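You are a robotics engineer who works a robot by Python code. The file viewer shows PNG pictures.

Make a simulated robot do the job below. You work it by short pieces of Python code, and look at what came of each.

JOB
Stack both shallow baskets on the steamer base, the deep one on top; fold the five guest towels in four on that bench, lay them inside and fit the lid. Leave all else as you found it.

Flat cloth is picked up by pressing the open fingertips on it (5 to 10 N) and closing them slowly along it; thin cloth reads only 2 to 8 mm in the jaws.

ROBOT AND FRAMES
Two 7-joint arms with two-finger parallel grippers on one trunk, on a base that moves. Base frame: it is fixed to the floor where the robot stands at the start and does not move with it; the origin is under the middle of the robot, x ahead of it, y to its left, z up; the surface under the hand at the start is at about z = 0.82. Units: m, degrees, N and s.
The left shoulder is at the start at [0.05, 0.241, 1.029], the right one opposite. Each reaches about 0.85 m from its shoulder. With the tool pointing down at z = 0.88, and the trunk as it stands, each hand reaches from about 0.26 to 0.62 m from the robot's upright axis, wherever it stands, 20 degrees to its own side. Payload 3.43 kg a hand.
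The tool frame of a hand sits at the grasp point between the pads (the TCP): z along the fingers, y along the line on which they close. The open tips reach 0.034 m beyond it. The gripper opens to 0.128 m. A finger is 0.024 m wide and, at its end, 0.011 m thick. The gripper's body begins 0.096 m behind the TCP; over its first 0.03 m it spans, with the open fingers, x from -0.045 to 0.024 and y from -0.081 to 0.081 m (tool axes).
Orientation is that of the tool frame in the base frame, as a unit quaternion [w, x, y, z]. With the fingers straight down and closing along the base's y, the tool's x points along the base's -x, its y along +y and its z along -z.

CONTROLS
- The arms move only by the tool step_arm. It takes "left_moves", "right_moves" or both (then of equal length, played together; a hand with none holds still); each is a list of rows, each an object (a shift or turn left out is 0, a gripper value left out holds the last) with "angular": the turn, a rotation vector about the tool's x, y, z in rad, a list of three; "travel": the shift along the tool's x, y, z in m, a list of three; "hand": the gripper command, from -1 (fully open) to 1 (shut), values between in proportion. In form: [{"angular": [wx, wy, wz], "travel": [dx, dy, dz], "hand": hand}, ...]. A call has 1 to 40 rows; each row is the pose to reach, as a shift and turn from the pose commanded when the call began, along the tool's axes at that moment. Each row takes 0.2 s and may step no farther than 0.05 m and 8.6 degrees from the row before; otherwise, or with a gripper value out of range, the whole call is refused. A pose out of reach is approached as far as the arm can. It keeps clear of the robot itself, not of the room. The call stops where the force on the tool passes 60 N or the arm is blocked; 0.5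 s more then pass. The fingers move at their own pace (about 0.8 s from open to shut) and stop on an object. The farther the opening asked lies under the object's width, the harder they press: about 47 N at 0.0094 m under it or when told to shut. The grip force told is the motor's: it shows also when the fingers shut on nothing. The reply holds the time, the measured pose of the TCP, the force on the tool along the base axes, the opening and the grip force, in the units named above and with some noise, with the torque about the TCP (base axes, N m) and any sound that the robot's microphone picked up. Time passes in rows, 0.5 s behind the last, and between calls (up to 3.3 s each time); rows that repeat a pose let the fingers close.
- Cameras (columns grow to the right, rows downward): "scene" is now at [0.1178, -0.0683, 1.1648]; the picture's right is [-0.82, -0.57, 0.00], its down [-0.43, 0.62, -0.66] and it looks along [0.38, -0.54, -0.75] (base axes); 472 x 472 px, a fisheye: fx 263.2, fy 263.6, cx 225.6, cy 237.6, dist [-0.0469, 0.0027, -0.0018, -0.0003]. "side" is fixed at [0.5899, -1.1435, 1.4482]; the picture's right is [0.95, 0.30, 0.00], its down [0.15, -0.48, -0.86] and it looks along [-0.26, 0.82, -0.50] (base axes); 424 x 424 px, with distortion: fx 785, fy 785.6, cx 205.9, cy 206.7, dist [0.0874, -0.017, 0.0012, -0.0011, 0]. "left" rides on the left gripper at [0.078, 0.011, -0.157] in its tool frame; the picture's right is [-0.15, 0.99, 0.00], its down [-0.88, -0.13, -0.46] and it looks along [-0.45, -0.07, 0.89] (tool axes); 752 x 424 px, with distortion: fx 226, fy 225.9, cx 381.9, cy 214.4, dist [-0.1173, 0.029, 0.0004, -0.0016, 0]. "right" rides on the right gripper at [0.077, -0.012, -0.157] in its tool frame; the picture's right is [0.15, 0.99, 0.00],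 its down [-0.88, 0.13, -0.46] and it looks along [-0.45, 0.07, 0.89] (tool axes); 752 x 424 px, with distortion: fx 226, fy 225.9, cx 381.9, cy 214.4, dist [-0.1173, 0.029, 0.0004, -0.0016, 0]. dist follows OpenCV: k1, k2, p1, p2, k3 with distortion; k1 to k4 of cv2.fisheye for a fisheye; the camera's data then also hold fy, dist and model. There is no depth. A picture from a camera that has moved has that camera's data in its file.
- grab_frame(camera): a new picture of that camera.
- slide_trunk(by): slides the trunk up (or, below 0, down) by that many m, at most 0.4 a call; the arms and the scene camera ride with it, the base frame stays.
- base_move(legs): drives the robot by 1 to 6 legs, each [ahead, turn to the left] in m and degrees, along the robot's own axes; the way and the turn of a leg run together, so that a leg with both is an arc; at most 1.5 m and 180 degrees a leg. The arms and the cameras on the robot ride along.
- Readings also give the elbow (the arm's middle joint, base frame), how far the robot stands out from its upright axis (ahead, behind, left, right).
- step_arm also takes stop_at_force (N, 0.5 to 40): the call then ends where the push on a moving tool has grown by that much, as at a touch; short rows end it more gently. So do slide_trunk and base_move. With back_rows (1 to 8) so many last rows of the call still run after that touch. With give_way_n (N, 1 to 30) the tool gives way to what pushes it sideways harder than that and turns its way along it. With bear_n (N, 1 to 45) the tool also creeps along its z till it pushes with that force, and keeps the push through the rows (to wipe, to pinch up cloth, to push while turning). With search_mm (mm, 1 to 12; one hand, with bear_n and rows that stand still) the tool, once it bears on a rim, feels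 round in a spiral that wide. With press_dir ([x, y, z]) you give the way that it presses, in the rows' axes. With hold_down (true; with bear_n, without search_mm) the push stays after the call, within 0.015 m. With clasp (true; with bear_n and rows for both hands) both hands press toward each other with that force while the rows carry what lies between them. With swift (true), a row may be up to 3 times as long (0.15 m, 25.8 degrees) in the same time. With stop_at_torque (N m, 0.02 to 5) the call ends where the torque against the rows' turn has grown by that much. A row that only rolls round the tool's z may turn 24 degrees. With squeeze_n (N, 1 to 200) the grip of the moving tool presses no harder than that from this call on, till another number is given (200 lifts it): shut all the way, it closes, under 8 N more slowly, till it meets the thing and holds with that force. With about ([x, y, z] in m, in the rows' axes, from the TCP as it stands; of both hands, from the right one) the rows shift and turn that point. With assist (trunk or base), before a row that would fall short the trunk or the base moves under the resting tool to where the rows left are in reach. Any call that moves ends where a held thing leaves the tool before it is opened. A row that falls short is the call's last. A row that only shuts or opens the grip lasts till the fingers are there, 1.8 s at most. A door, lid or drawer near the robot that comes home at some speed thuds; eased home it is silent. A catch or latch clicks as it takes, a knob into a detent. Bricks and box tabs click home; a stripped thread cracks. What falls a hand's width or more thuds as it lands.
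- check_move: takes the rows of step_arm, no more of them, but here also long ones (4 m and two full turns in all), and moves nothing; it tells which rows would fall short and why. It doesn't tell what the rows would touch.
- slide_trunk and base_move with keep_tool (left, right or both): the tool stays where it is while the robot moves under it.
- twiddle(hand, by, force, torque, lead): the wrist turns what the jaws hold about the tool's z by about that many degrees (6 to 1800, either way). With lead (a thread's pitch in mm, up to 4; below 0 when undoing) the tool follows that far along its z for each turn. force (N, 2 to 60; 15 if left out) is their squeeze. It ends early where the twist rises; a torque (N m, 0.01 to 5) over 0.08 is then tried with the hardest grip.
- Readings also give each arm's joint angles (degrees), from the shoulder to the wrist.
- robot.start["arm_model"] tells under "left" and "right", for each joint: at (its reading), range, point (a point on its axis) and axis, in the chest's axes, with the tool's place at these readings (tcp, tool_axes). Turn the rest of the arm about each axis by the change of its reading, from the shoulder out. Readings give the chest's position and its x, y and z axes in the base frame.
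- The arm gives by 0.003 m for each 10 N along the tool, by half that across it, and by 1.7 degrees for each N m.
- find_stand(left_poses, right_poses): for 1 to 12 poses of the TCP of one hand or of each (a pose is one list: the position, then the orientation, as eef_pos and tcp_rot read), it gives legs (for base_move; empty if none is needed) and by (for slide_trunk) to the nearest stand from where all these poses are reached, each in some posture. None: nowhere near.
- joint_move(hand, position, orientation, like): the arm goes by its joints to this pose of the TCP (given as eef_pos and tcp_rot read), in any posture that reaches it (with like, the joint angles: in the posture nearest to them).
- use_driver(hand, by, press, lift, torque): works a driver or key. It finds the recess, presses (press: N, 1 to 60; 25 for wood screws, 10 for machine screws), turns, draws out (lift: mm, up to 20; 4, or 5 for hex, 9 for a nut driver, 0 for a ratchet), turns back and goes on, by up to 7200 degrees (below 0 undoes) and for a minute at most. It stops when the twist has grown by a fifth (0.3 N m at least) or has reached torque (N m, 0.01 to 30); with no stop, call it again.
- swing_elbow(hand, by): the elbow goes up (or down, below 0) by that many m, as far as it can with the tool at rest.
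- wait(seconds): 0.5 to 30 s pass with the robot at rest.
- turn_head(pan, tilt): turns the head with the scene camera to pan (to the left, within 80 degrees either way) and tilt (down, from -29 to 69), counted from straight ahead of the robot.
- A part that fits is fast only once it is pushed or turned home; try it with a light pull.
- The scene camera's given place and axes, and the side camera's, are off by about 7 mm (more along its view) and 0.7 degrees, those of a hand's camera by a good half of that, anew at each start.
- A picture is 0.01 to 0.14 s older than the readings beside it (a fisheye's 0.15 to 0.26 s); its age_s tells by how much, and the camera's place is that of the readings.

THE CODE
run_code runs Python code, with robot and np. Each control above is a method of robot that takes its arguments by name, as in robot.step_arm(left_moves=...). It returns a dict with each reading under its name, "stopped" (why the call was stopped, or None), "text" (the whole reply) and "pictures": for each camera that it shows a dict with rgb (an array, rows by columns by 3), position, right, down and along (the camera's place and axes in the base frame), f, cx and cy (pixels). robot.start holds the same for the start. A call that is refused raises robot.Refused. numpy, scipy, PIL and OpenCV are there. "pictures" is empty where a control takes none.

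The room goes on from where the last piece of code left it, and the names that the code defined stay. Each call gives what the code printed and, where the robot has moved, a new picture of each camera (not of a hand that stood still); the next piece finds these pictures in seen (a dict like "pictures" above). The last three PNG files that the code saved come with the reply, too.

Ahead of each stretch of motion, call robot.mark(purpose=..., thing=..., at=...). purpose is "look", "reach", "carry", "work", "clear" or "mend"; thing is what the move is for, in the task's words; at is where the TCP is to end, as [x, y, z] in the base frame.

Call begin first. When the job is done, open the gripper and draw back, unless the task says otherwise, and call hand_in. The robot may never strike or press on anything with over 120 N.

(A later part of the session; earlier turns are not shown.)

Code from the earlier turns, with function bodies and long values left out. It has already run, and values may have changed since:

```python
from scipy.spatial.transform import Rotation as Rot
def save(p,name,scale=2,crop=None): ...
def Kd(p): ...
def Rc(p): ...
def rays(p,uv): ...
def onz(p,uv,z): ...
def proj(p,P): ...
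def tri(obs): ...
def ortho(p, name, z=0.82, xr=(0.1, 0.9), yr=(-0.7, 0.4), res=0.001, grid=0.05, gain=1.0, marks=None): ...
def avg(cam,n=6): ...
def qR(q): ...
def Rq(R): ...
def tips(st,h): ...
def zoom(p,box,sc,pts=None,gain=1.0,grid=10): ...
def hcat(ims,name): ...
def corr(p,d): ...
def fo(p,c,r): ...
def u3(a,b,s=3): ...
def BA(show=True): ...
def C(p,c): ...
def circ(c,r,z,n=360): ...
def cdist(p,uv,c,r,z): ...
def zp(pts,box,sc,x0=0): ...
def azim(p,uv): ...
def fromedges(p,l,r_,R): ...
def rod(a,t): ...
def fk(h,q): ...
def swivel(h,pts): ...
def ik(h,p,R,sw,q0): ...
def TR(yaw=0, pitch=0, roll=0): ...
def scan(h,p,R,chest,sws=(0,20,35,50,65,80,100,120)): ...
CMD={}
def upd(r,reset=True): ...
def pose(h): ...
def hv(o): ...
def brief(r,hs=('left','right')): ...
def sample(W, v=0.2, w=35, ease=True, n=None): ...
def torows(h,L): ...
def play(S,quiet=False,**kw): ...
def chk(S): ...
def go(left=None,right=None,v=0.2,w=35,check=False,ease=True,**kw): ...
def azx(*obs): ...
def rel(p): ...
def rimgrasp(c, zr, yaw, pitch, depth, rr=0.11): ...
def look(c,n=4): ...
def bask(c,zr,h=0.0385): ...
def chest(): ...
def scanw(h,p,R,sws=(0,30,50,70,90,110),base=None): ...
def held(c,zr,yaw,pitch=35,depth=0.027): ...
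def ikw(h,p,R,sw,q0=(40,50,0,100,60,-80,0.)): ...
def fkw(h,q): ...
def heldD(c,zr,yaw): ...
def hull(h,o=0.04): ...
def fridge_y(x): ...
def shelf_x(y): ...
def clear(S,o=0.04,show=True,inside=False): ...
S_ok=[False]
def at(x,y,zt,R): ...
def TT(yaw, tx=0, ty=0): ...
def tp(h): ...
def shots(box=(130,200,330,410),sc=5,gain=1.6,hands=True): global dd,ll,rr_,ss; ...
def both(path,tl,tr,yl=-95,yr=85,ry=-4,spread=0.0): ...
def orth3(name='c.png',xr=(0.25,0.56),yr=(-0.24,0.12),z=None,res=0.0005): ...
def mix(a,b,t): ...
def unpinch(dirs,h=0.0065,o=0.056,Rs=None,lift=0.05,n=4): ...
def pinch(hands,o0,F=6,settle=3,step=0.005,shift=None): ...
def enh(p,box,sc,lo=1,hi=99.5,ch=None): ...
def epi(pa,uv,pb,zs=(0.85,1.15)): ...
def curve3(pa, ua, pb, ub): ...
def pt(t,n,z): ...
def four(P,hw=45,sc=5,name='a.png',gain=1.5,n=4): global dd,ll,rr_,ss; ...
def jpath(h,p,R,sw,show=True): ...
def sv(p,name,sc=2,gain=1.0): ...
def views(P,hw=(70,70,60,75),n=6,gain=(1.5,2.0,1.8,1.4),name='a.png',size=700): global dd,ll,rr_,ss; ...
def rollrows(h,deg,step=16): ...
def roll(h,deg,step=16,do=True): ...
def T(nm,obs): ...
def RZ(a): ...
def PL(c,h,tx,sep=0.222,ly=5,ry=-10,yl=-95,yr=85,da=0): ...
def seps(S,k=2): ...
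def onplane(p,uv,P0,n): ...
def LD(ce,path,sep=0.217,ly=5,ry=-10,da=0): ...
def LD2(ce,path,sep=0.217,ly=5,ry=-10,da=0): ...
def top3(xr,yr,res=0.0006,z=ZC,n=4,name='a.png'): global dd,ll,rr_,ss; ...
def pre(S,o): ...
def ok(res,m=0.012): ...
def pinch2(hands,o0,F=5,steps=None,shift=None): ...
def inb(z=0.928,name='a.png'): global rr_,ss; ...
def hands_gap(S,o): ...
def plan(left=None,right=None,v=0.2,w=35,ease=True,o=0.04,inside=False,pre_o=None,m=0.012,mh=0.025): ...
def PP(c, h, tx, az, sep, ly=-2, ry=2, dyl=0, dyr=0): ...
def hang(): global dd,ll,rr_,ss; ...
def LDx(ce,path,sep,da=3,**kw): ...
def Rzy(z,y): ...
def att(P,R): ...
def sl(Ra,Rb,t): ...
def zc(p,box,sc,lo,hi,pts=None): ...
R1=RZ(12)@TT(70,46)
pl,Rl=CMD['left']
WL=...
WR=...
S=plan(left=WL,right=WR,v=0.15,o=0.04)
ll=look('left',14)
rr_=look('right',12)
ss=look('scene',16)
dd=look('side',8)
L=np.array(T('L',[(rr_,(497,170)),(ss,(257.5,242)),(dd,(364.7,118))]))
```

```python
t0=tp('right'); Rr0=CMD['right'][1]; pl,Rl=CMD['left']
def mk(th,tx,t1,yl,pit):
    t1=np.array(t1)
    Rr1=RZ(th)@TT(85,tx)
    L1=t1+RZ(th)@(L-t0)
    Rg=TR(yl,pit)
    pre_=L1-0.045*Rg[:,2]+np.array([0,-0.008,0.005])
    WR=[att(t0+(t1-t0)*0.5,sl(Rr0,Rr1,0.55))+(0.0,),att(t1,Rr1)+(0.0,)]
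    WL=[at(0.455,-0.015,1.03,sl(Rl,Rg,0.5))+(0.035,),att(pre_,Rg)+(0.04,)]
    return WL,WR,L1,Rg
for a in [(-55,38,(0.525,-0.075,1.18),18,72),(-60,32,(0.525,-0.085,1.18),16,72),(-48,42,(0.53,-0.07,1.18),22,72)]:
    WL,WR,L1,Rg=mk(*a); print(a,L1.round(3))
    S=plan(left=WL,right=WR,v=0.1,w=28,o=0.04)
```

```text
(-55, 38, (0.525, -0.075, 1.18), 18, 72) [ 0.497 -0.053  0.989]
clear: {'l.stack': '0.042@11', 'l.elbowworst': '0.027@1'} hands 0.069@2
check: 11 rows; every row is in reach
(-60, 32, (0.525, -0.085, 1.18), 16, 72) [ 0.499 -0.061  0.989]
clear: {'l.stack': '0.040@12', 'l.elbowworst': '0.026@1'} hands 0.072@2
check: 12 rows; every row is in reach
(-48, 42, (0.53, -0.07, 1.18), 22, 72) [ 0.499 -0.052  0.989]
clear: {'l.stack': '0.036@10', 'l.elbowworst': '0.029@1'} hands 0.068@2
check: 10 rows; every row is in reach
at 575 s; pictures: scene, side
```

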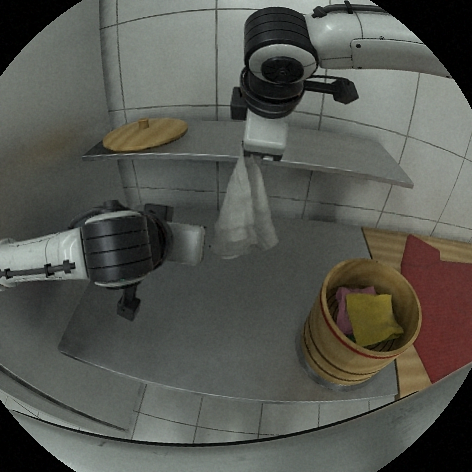

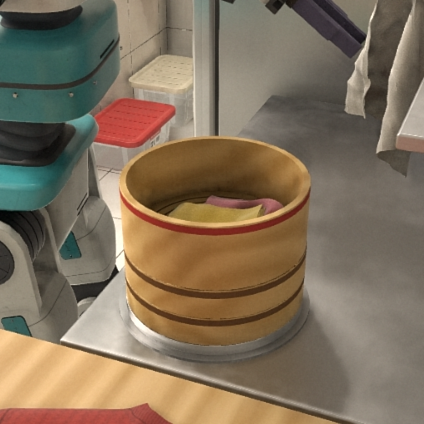

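```python
for a in [(-70,36,(0.518,-0.085,1.18),14,74),(-64,35,(0.522,-0.085,1.18),16,74),(-60,32,(0.525,-0.085,1.18),16,74)]:
    WL,WR,L1,Rg=mk(*a); print(a,L1.round(3))
    S=plan(left=WL,right=WR,v=0.1,w=28,o=0.04)
    if S_ok[0]: break
if S_ok[0]:
    robot.mark(purpose='reach',thing='second corner of the white guest towel',at=[float(x) for x in att(L1+0.02*Rg[:,2],Rg)[0]])
    play(S)
    for i in range(4): ll=look('left',8)
    views(L1+np.array([0,0,0.02]),hw=(90,100,60,70),gain=(1.6,1.4,1.8,1.3))
```

```text
(-70, 36, (0.518, -0.085, 1.18), 14, 74) [ 0.497 -0.056  0.989]
clear: {'l.stack': '0.045@14', 'l.elbowworst': '0.025@1'} hands 0.069@2
check: 14 rows; every row is in reach
  ! right off by 0.0018 2.6
t 578.6 stopped: None chest [-0.0445, -0.0897, 1.2246] [-0.0446, -0.0906, 9.0]
  left [0.4222, -0.0834, 1.0159] F [-1.1, 1.2, -0.4] T [0.1, -0.04, -0.27] open 0.0405 0.0 q [63.0, -3.4, -97.9, 105.2, -10.6, -115.0, 96.1] E [0.245, 0.159, 1.082]
  right [0.5097, -0.0672, 1.208] F [-0.9, -1.3, -1.2] T [0.09, -0.6, 0.34] open 0.0018 46.9 q [118.7, -15.4, -112.4, 38.1, 97.8, -114.2, 32.5] E [0.285, -0.183, 1.359]
  > left joints allow a turn about the tool's z of: [270.0, -110.0]
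  > right joints allow a turn about the tool's z of: [20.0, -200.0]
  > stops so far: 1
at 579 s; pictures: scene, right, left, side, a.png
```

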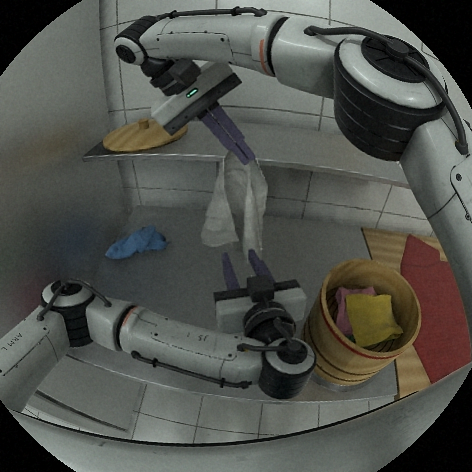

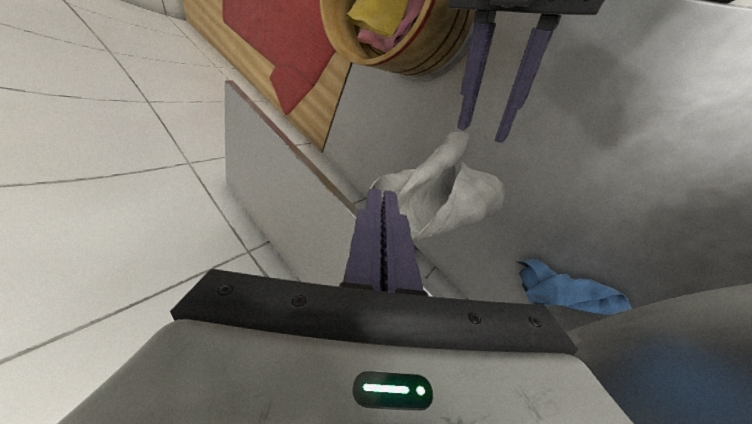

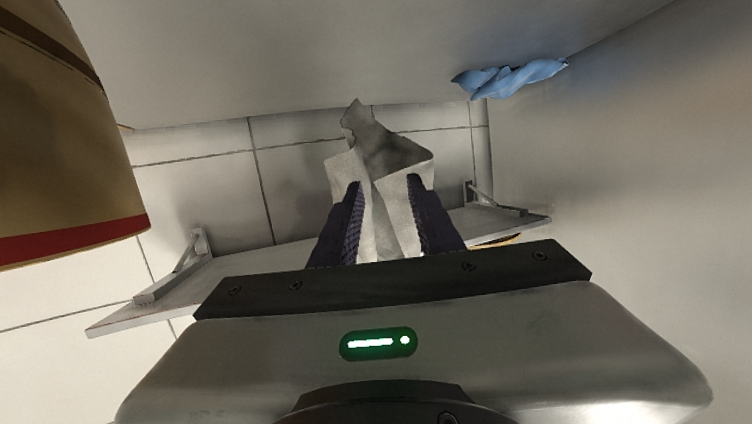

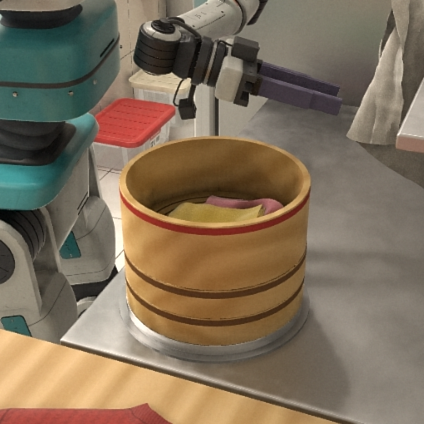

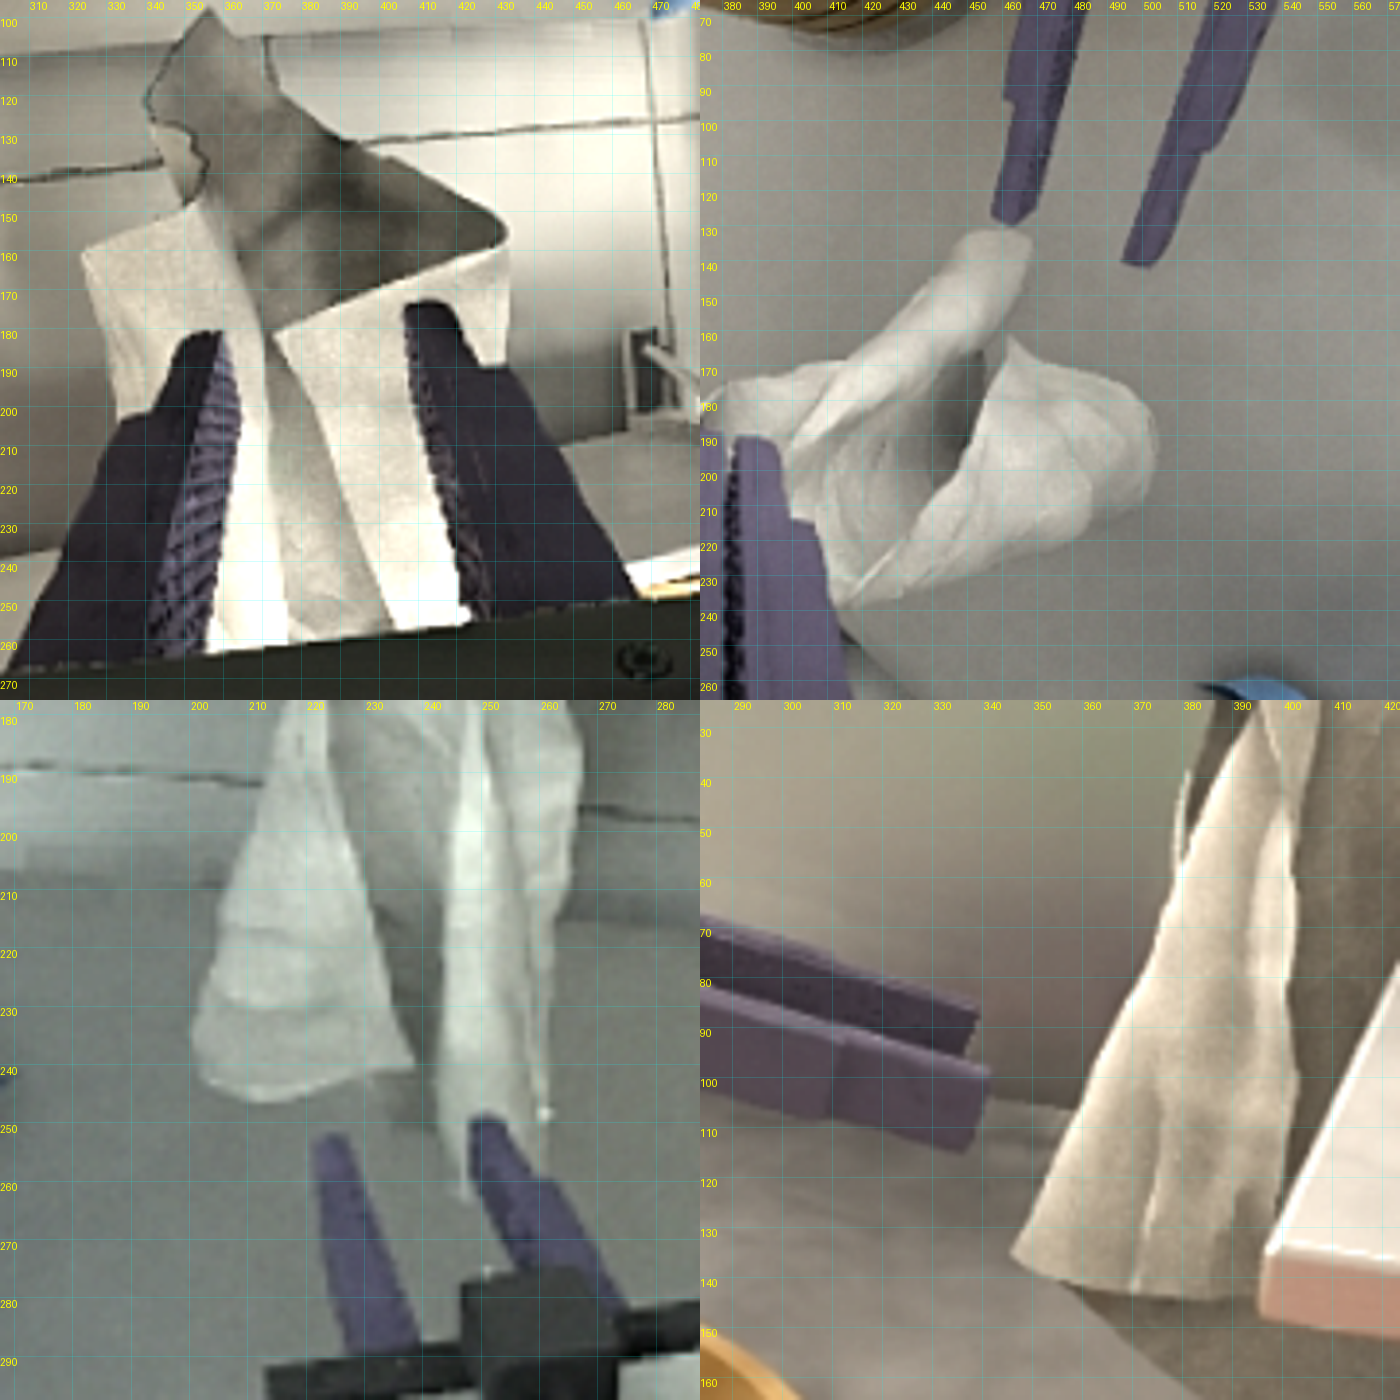

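```python
ll=look('left',12); rr_=look('right',12); ss=look('scene',12)
hcat([zc(ll,(345,140,445,260),6,30,170),zc(rr_,(420,125,520,245),6,50,190),zc(ss,(195,180,265,265),8.4,55,135)],'a.png')
pl,Rl=pose('left')[:2]
L=np.array(T('L',[(ll,(373,181)),(rr_,(461,161)),(ss,(238.7,240.7))]))
print('tool',(Rl.T@(L-tp('left'))).round(4))
r=curve3(ll,[(373,181),(385,175.5),(400,169.5),(415,164),(431,159)],ss,[(238.7,240.7),(231,241),(225,244),(214,247),(205,244),(201,238)])
for q_ in r: print(q_.round(4),(Rl.T@(q_[:3]-tp('left'))).round(4))
r=curve3(ll,[(373,181),(379,192),(386,205),(393,225),(404,257)],ss,[(238.7,240.7),(234,230),(231,215),(227,200),(223,183)])
for q_ in r: print(q_.round(4),(Rl.T@(q_[:3]-tp('left'))).round(4))
T('flute',[(ll,(353,148)),(ss,(247,263)),(dd,(346,136))])
```

```text
L [ 0.5033 -0.0779  0.9994] [0.0003 0.0014 0.0012] | ll [372.8 180.9] rr [461.9 161.1] ss [239.2 240.4] dd [371.  107.8]
tool [-0.0061 -0.0143  0.0475]
[ 5.023e-01 -7.730e-02  9.994e-01  4.000e-04] [-0.0059 -0.0135  0.0467]
[ 0.5047 -0.0629  0.9955  0.    ] [-0.0038 -0.0001  0.0533]
[ 0.4981 -0.0465  0.9911  0.    ] [0.001  0.0174 0.0522]
[ 0.4942 -0.0298  0.9873  0.    ] [0.0045 0.0346 0.0535]
[ 0.5032 -0.0061  0.9839  0.    ] [0.0037 0.0554 0.0683]
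[ 5.023e-01 -7.730e-02  9.994e-01  4.000e-04] [-0.0059 -0.0135  0.0467]
[ 0.498  -0.0736  1.0122  0.    ] [-0.0173 -0.0089  0.04  ]
[ 0.4987 -0.0677  1.0279  0.    ] [-0.033  -0.0034  0.0377]
[ 0.4926 -0.0641  1.0506  0.    ] [-0.0535  0.0015  0.0266]
[ 0.4925 -0.0561  1.0908  0.    ] [-0.0927  0.0091  0.0173]
flute [ 0.4742 -0.0972  0.9624] [0.0021 0.0005 0.0022] | ll [352.2 145.8] rr [469.5 135.1] ss [247.2 263. ] dd [346.3 134.4]
at 579 s; pictures: a.png
```

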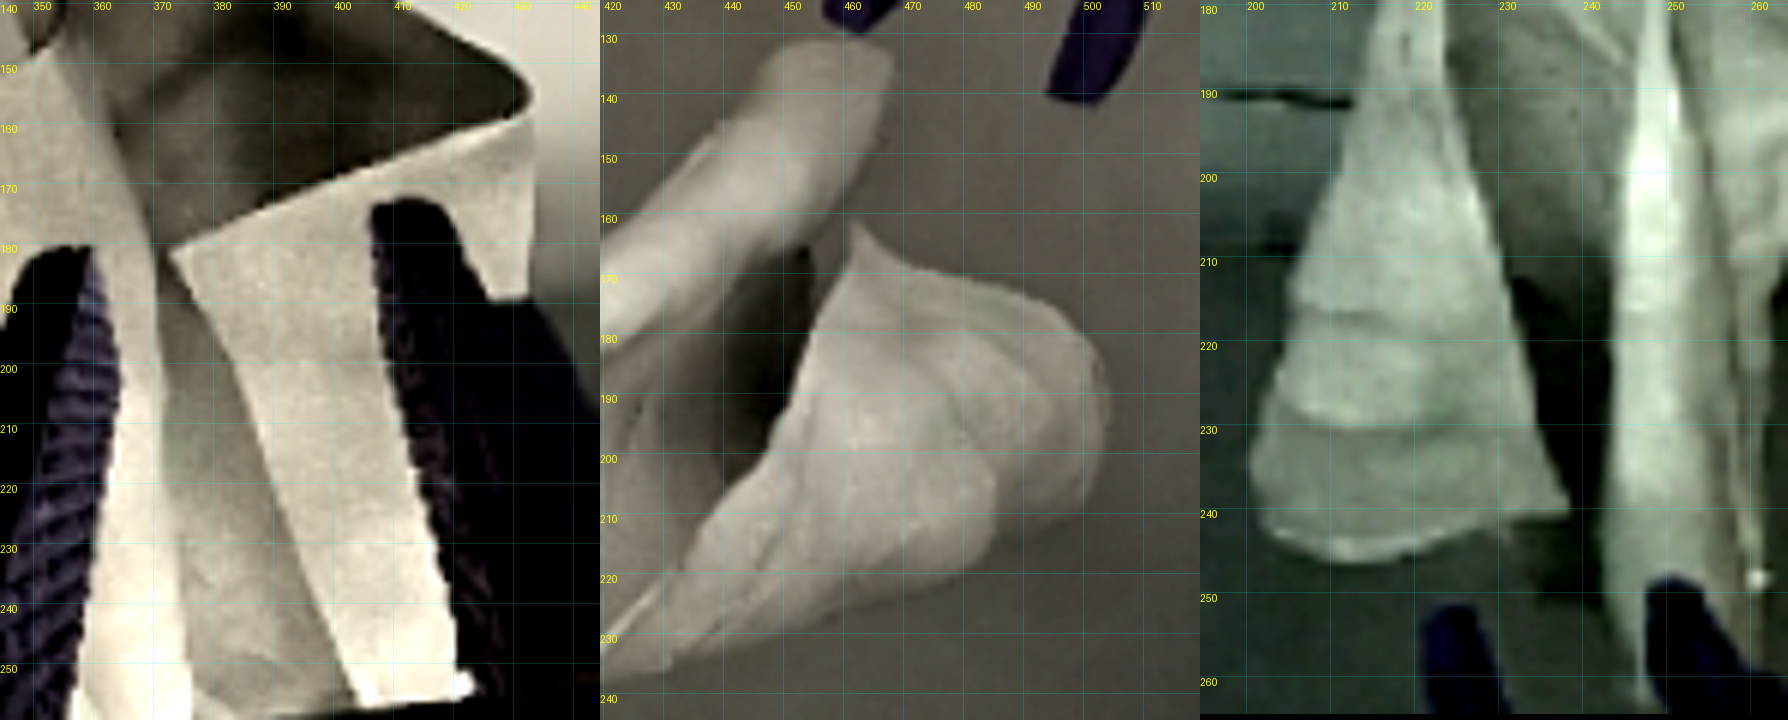

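```python
t0=tp('right'); Rr0=CMD['right'][1]; pl,Rl=CMD['left']; tl=tp('left')
def mk2(th,t1,yl,pit,tl1):
    t1=np.array(t1); tl1=np.array(tl1)
    Rr1=RZ(th)@TT(85,45); Rg=TR(yl,pit)
    WR=[att(t0+(t1-t0)*0.45,sl(Rr0,Rr1,0.6))+(0.0,),att(t1,Rr1)+(0.0,)]
    WL=[att(tl+(tl1-tl)*0.55+np.array([-0.005,0,0.005]),sl(Rl,Rg,0.4))+(0.04,),att(tl1,Rg)+(0.04,)]
    return WL,WR,Rg
for a in [(-15,(0.535,0.07,1.20),60,64,(0.46,0.015,1.035)),(-10,(0.54,0.085,1.20),66,64,(0.47,0.025,1.035)),(-20,(0.53,0.06,1.20),52,64,(0.455,0.012,1.035))]:
    WL,WR,Rg=mk2(*a); print(a)
    S=plan(left=WL,right=WR,v=0.11,w=28,o=0.04)
```

```text
(-15, (0.535, 0.07, 1.2), 60, 64, (0.46, 0.015, 1.035))
clear: {'l.stack': '0.045@11'} hands 0.151@6
check: 12 rows; left hand would fall short: row 8, 9, 10, 11, 12 (row 8: the arm would meet the robot's body; short by 0.005 m and 4.0 degrees; no clear posture reaches the last pose from here; it does with the tool turned by [-3.0, -6.0, -13.0] degrees about the base axes; with assist the robot looks for a place from which the rows are in reach)
right hand would fall short: row 9, 11, 12 (row 9: the arm would meet the robot's body; short by 0.007 m and 2.0 degrees; no clear posture reaches the last pose from here; it does with the base 0.1 m ahead and 0.0 to the left; it does with the tool turned by [10.0, 7.0, 8.0] degrees about the base axes; with assist the robot looks for a place from which the rows are in reach)
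NOT OK
(-10, (0.54, 0.085, 1.2), 66, 64, (0.47, 0.025, 1.035))
clear: {'l.stack': '0.042@11'} hands 0.149@7
check: 13 rows; left hand would fall short: row 8, 9, 10, 11, 12, 13 (row 8: the arm would meet the robot's body; short by 0.004 m and 3.0 degrees; no clear posture reaches the last pose from here; it does with the tool turned by [-3.0, -6.0, -13.0] degrees about the base axes; with assist the robot looks for a place from which the rows are in reach)
right hand would fall short: row 11, 12, 13 (row 11: the arm would meet the robot's body; short by 0.015 m and 4.0 degrees; no clear posture reaches the last pose from here; it does with the base 0.1 m ahead and 0.0 to the left; it does with the tool turned by [10.0, 8.0, 8.0] degrees about the base axes; with assist the robot looks for a place from which the rows are in reach)
NOT OK
(-20, (0.53, 0.06, 1.2), 52, 64, (0.455, 0.012, 1.035))
clear: {'l.stack': '0.048@1'} hands 0.151@6
check: 11 rows; left hand would fall short: row 9, 10, 11 (row 9: the arm would meet the robot's body; short by 0.011 m and 7.0 degrees; another posture of the arm reaches the last pose; with assist the robot looks for a place from which the rows are in reach)
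right hand would fall short: row 8, 10, 11 (row 8: the arm would meet the robot's body; short by 0.014 m and 4.0 degrees; no clear posture reaches the last pose from here; it does with the base 0.1 m ahead and 0.0 to the left; it does with the tool turned by [11.0, 6.0, 8.0] degrees about the base axes; with assist the robot looks for a place from which the rows are in reach)
NOT OK
at 579 s; pictures: scene, side
```

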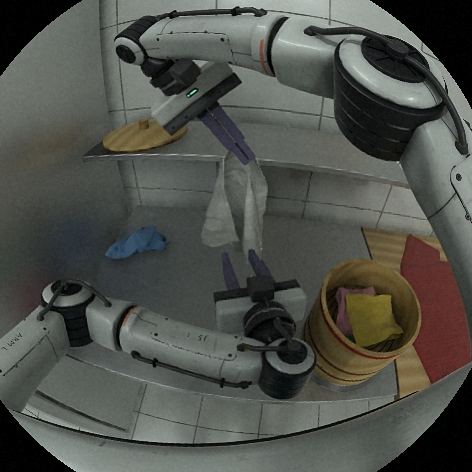

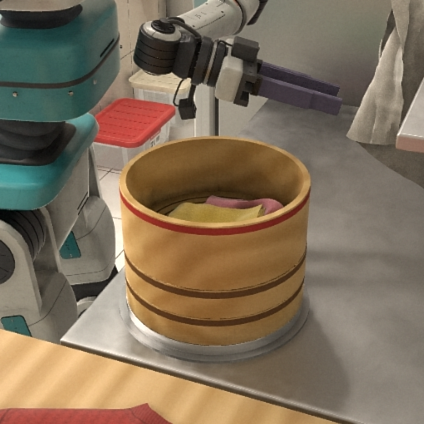

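```python
def mk3(psi,pit,t1,tl1=(0.445,0.02,1.04)):
    t1=np.array(t1); tl1=np.array(tl1)
    Rr1=RZ(psi)@TT(180,pit); Rm=TT(95,42,-12); Rg=TR(-4,54)
    WR=[att(t0+(t1-t0)*0.5,Rm)+(0.0,),att(t1,Rr1)+(0.0,)]
    WL=[att(tl+(tl1-tl)*0.7+np.array([-0.006,0,0.0]),sl(Rl,Rg,0.7))+(0.04,),att(tl1,Rg)+(0.04,)]
    return WL,WR,Rr1
for a in [(0,66,(0.515,-0.08,1.215)),(-15,62,(0.515,-0.10,1.21)),(10,70,(0.52,-0.06,1.22))]:
    WL,WR,Rr1=mk3(*a); print(a); print(Rr1.round(2))
    S=plan(left=WL,right=WR,v=0.11,w=32,o=0.04)
```

```text
(0, 66, (0.515, -0.08, 1.215))
[[ 0.41 -0.    0.91]
 [-0.   -1.    0.  ]
 [ 0.91 -0.   -0.41]]
clear: {'l.stack': '0.051@1', 'l.elbowworst': '0.018@26'} hands 0.068@26
check: 26 rows; every row is in reach
(-15, 62, (0.515, -0.1, 1.21))
[[ 0.45 -0.26  0.85]
 [-0.12 -0.97 -0.23]
 [ 0.88 -0.   -0.47]]
clear: {'l.stack': '0.051@1', 'l.elbowworst': '0.018@24'} hands 0.071@24
check: 24 rows; every row is in reach
(10, 70, (0.52, -0.06, 1.22))
[[ 0.34  0.17  0.93]
 [ 0.06 -0.98  0.16]
 [ 0.94 -0.   -0.34]]
clear: {'l.stack': '0.051@1', 'l.elbowworst': '0.018@27'} hands 0.067@27
check: 27 rows; every row is in reach
at 579 s; pictures: scene, side
```

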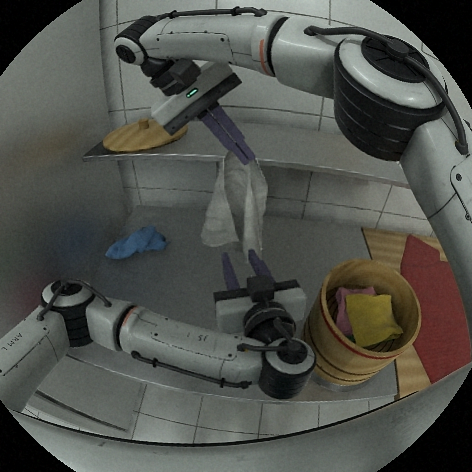

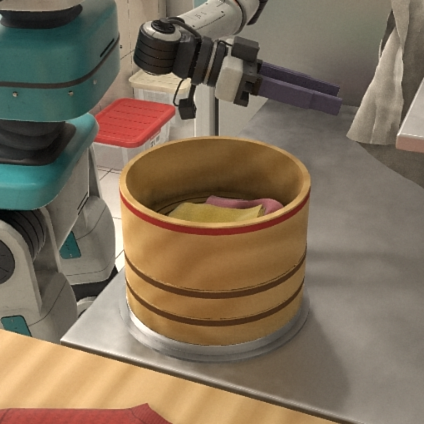

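```python
def mk3(psi,pit,t1,tl1,yl,pl_):
    t1=np.array(t1); tl1=np.array(tl1)
    Rr1=RZ(psi)@TT(180,pit); Rm=RZ(psi*0.5)@TT(100,52,-14); Rg=TR(yl,pl_)
    WR=[att(t0+(t1-t0)*0.5,Rm)+(0.0,),att(t1,Rr1)+(0.0,)]
    WL=[att(tl+(tl1-tl)*0.7+np.array([-0.004,0,0.0]),sl(Rl,Rg,0.7))+(0.04,),att(tl1,Rg)+(0.04,)]
    return WL,WR,Rr1
for a in [(0,90,(0.53,-0.08,1.235),(0.452,-0.01,1.0),-5,68),(10,92,(0.53,-0.07,1.24),(0.452,-0.01,1.0),-5,68),(-12,88,(0.53,-0.11,1.235),(0.452,-0.03,1.0),-8,68)]:
    WL,WR,Rr1=mk3(*a); print(a)
    S=plan(left=WL,right=WR,v=0.11,w=34,o=0.04)
```

```text
(0, 90, (0.53, -0.08, 1.235), (0.452, -0.01, 1.0), -5, 68)
clear: {'l.stack': '0.049@1', 'l.elbowworst': '0.042@25'} hands 0.071@24
check: 25 rows; every row is in reach
(10, 92, (0.53, -0.07, 1.24), (0.452, -0.01, 1.0), -5, 68)
clear: {'l.stack': '0.049@1', 'l.elbowworst': '0.042@26'} hands 0.089@24
check: 26 rows; every row is in reach
(-12, 88, (0.53, -0.11, 1.235), (0.452, -0.03, 1.0), -8, 68)
clear: {'l.stack': '0.049@1', 'l.elbowworst': '0.049@23'} hands 0.067@23
check: 23 rows; every row is in reach
at 579 s; pictures: scene, side
```

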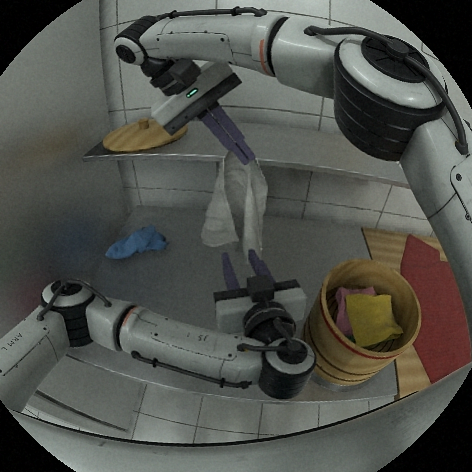

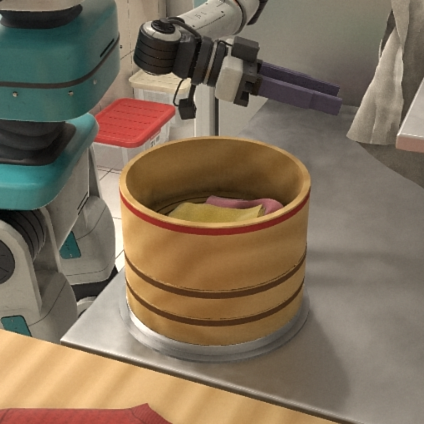

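```python
WL,WR,Rr1=mk3(-8,90,(0.53,-0.10,1.235),(0.452,-0.02,1.0),-8,68)
Rr1=Rot.from_rotvec(-np.radians(20)*Rr1[:,2]).as_matrix()@Rr1
print(Rr1.round(2))
WR[-1]=at(0.53,-0.10,1.235,Rr1)+(0.0,)
S=plan(left=WL,right=WR,v=0.11,w=36,o=0.04)
if S_ok[0] and Rr1[1,0]>0.2:
    robot.mark(purpose='work',thing='white guest towel',at=[float(x) for x in WR[-1][0]])
    play(S)
    for i in range(4): ll=look('left',8)
    views(np.array([0.52,-0.09,1.05]),hw=(120,110,80,110),gain=(1.6,1.4,1.8,1.3))
```

```text
[[ 0.05 -0.13  0.99]
 [ 0.34 -0.93 -0.14]
 [ 0.94  0.34 -0.  ]]
clear: {'l.stack': '0.049@1', 'l.elbowworst': '0.039@25'} hands 0.064@24
check: 25 rows; every row is in reach
t 584.5 stopped: None chest [-0.0447, -0.0899, 1.2227] [-0.0446, -0.0906, 9.0]
  left [0.4197, -0.0167, 1.0137] F [-0.9, 1.2, -1.2] T [-0.07, -0.09, -0.31] open 0.0405 0.1 q [69.5, 26.2, -98.4, 128.9, -3.2, -87.4, 91.0] E [0.216, 0.314, 1.119]
  right [0.4963, -0.0956, 1.2351] F [0.1, -4.5, -2.0] T [-0.09, -0.85, 1.0] open 0.0018 46.9 q [144.7, -5.3, -134.5, 119.7, 52.5, -89.7, -56.9] E [0.222, -0.25, 1.465]
  > left joints allow a turn about the tool's z of: [330.0, -140.0]
  > right joints allow a turn about the tool's z of: [260.0, -70.0]
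  > stops so far: 1
at 587 s; pictures: scene, right, left, side, a.png
```

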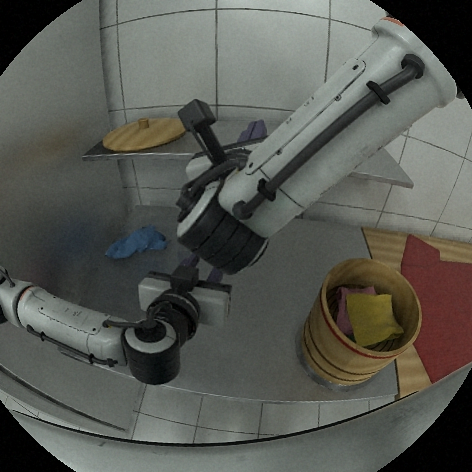

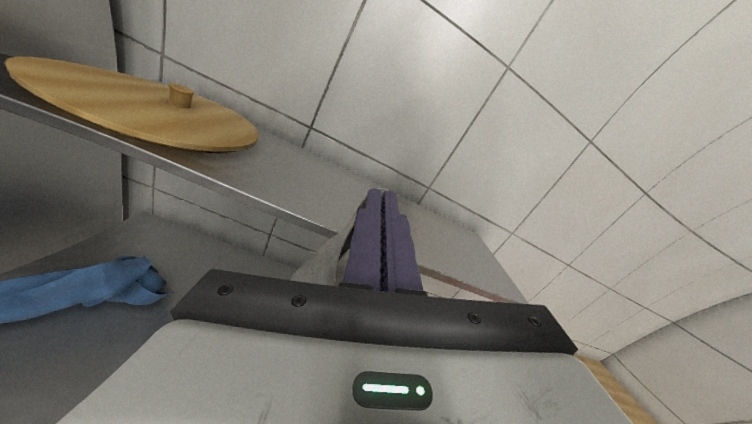

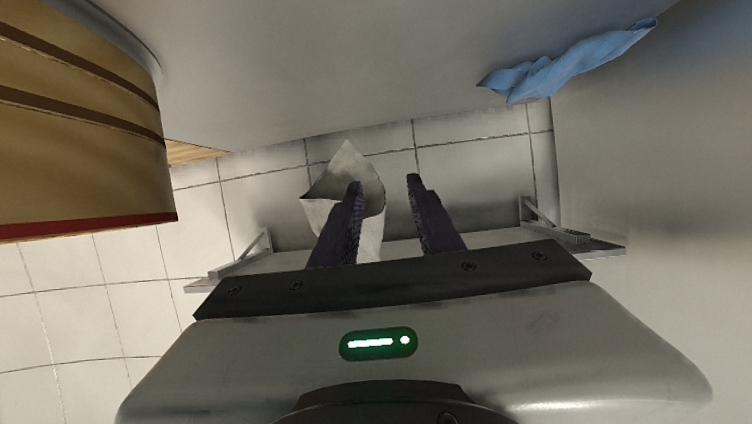

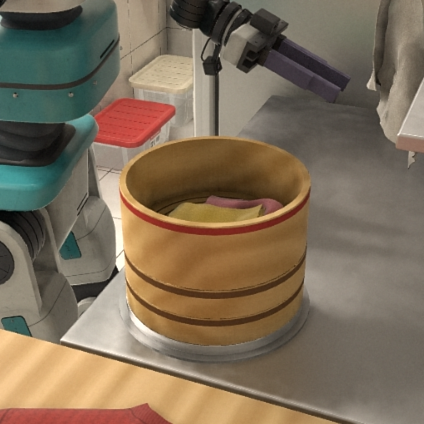

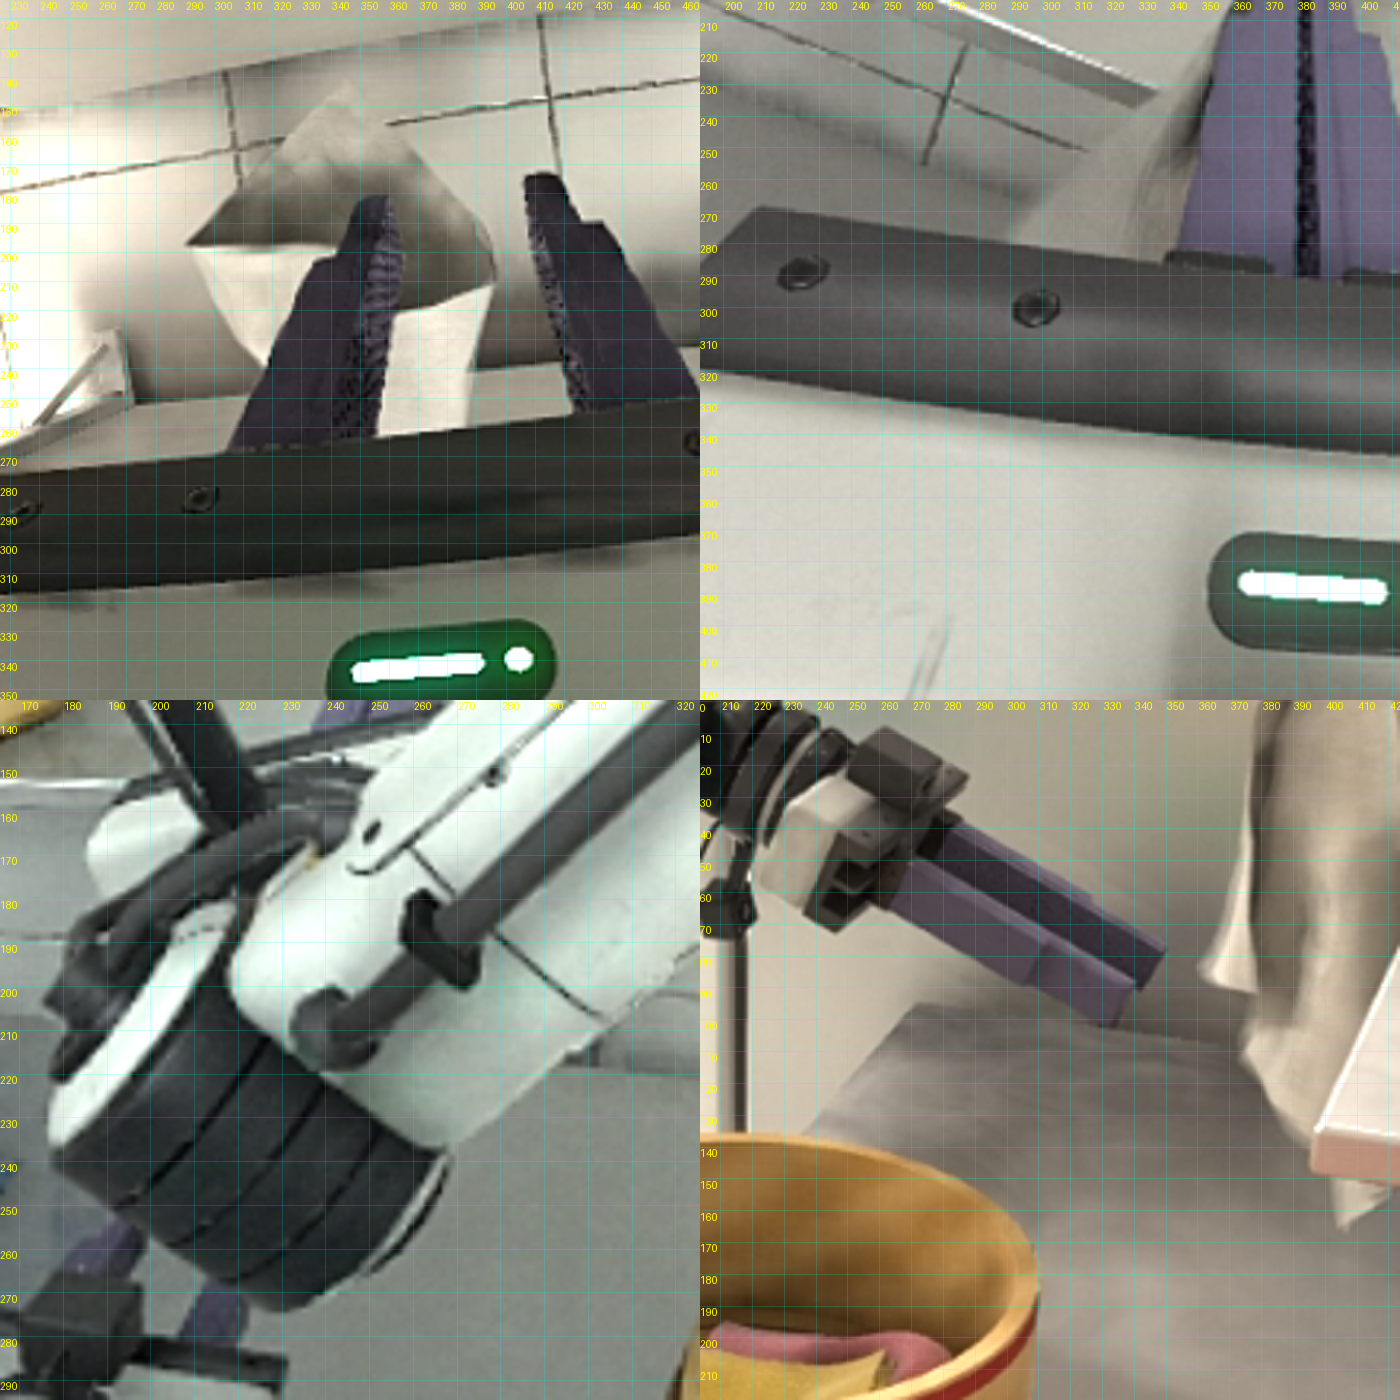

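```python
ll=look('left',14); rr_=look('right',12); dd=look('side',10)
hcat([zc(ll,(285,130,405,275),5.6,30,170),zc(dd,(345,0,424,175),4.7,50,230),zc(rr_,(280,175,430,295),5,40,150)],'a.png')
T('foldL',[(ll,(394,210)),(dd,(357,84))])
T('foldR',[(ll,(299,198)),(dd,(392,135))])
T('low',[(ll,(346,140)),(dd,(401,166))])
print(curve3(dd,[(370,108),(376,117),(383,127),(391,135)],ll,[(360,200),(343,199),(320,198.5),(299,198)]))
print(curve3(dd,[(357,84),(362,87),(368,89.5),(374,91)],ll,[(394,210),(380,216),(361,222),(340,229)]))
print(proj(dd,np.array([0.51,-0.104,1.22])),proj(dd,np.array([0.51,-0.104,1.1])),proj(dd,np.array([0.51,-0.104,1.0])))
```

```text
foldL [ 0.4745 -0.0206  1.0167] [0.0057 0.0057] | ll [391.4 205.1] rr [224.2 366.1] ss [210.1 241.9] dd [357.5  80.1]
foldR [ 0.5403 -0.1609  0.9962] [0.0029 0.0029] | ll [300.3 199.6] rr [340.7 342. ] ss [276.9 231.1] dd [391.1 137. ]
low [ 0.5564 -0.0868  0.9198] [0.002 0.002] | ll [345.1 138.8] rr [280.7 348. ] ss [242.2 249. ] dd [401.8 164.7]
[[ 5.0270e-01 -8.7600e-02  1.0031e+00  0.0000e+00]
 [ 5.1410e-01 -1.1000e-01  1.0003e+00  1.0000e-04]
 [ 5.2670e-01 -1.3410e-01  9.9730e-01  0.0000e+00]
 [ 5.3950e-01 -1.5250e-01  9.9520e-01  0.0000e+00]]
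[[ 4.8080e-01 -8.2300e-02  1.0357e+00  8.0000e-04]
 [ 4.8860e-01 -8.6200e-02  1.0352e+00  2.4000e-03]
 [ 4.9770e-01 -9.0400e-02  1.0354e+00  3.6000e-03]
 [ 5.0640e-01 -9.4300e-02  1.0361e+00  4.0000e-03]]
[[392.5290949  -47.45670969]] [[381.53306713  45.88681988]] [[373.58977495 115.0690195 ]]
at 590 s; pictures: a.png
```

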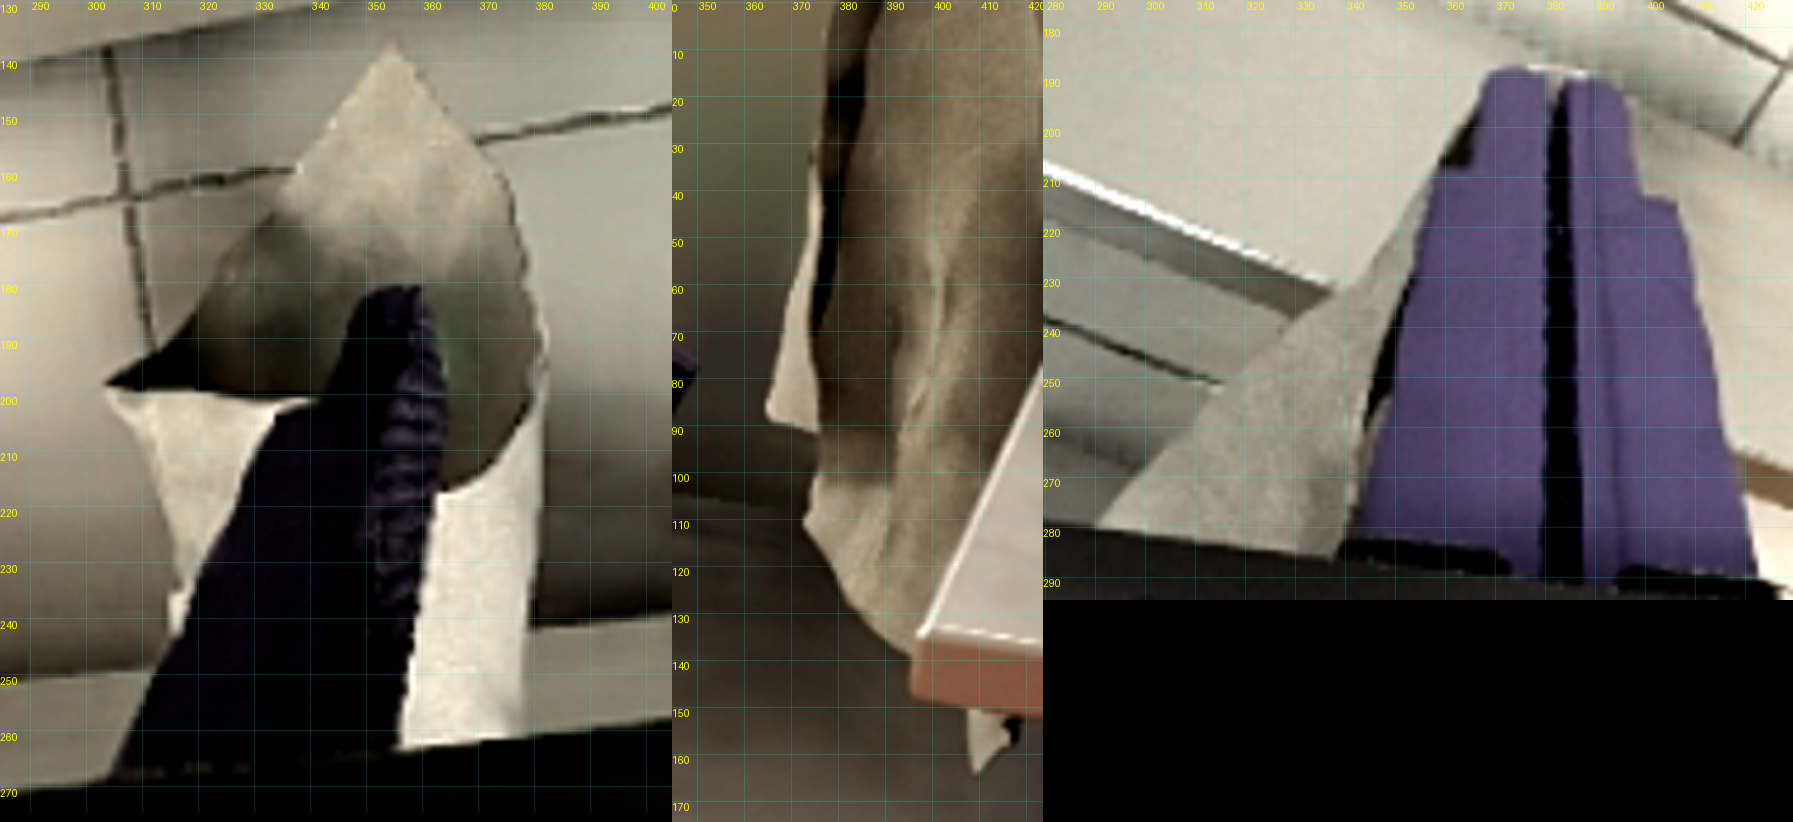

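```python
L=np.array([0.505,-0.089,1.002])
Rg=TR(-42,76); X,Y,Z=Rg.T
g=L+0.021*Z-0.011*X
WL=[att(g-0.062*Z+0.006*X,Rg)+(0.034,)]
S=plan(left=WL,v=0.08,w=28,o=0.04)
if S_ok[0]:
    robot.mark(purpose='reach',thing='second corner of the white guest towel',at=[float(x) for x in att(g,Rg)[0]])
    play(S)
    for i in range(2): ll=look('left',8)
    ll=look('left',14); dd=look('side',10); ss=look('scene',8)
    hcat([zc(ll,(325,130,465,275),5.6,30,170),zc(dd,(335,0,424,175),4.7,50,230)],'a.png')
```

```text
clear: {'l.elbowworst': '-0.019@8'} hands 0.069@1
check: 8 rows; every row is in reach
TOO NEAR {('left', 'elbowworst'): (np.float64(-0.019374357842183776), 8)}
NOT OK
at 590 s; pictures: scene, side
```

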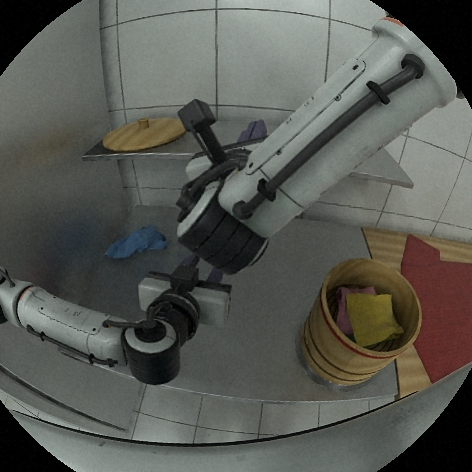

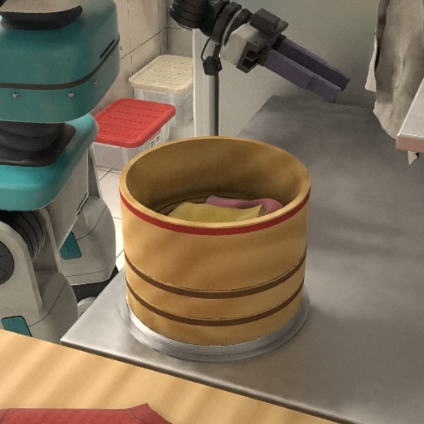

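```python
dR=np.array([0.008,-0.04,0.0]); pr,Rr=CMD['right']
L=np.array([0.505,-0.089,1.002])+dR
Rg=TR(-40,75); X,Y,Z=Rg.T
g=L+0.021*Z-0.011*X
WL=[att(g-0.062*Z+0.006*X,Rg)+(0.034,)]; WR=[(pr+dR,Rr,0.0)]
S=plan(left=WL,right=WR,v=0.07,w=26,o=0.04)
if S_ok[0]:
    robot.mark(purpose='reach',thing='second corner of the white guest towel',at=[float(x) for x in att(g,Rg)[0]])
    play(S)
    for i in range(3): ll=look('left',8)
    ll=look('left',14); dd=look('side',10); ss=look('scene',8)
    hcat([zc(ll,(325,130,465,275),5.6,30,170),zc(dd,(335,0,424,175),4.7,50,230)],'a.png')
```

```text
clear: {'l.elbowworst': '0.012@7'} hands 0.068@1
check: 8 rows; every row is in reach
t 591.6 stopped: None chest [-0.0446, -0.0897, 1.2232] [-0.0446, -0.0906, 9.0]
  left [0.457, -0.0844, 1.0266] F [-0.2, 1.6, -2.1] T [-0.29, -0.2, -0.32] open 0.0345 0.1 q [74.8, 33.1, -100.3, 116.6, -9.0, -37.0, 88.0] E [0.203, 0.346, 1.149]
  right [0.5037, -0.1349, 1.2348] F [1.1, -4.5, -2.1] T [0.03, -0.9, 1.11] open 0.0018 46.7 q [143.6, 2.6, -136.8, 124.9, 46.0, -91.2, -57.3] E [0.235, -0.292, 1.464]
  > left joints allow a turn about the tool's z of: [320.0, -190.0]
  > right joints allow a turn about the tool's z of: [270.0, -120.0]
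  > stops so far: 1
at 594 s; pictures: scene, right, left, side, a.png
```

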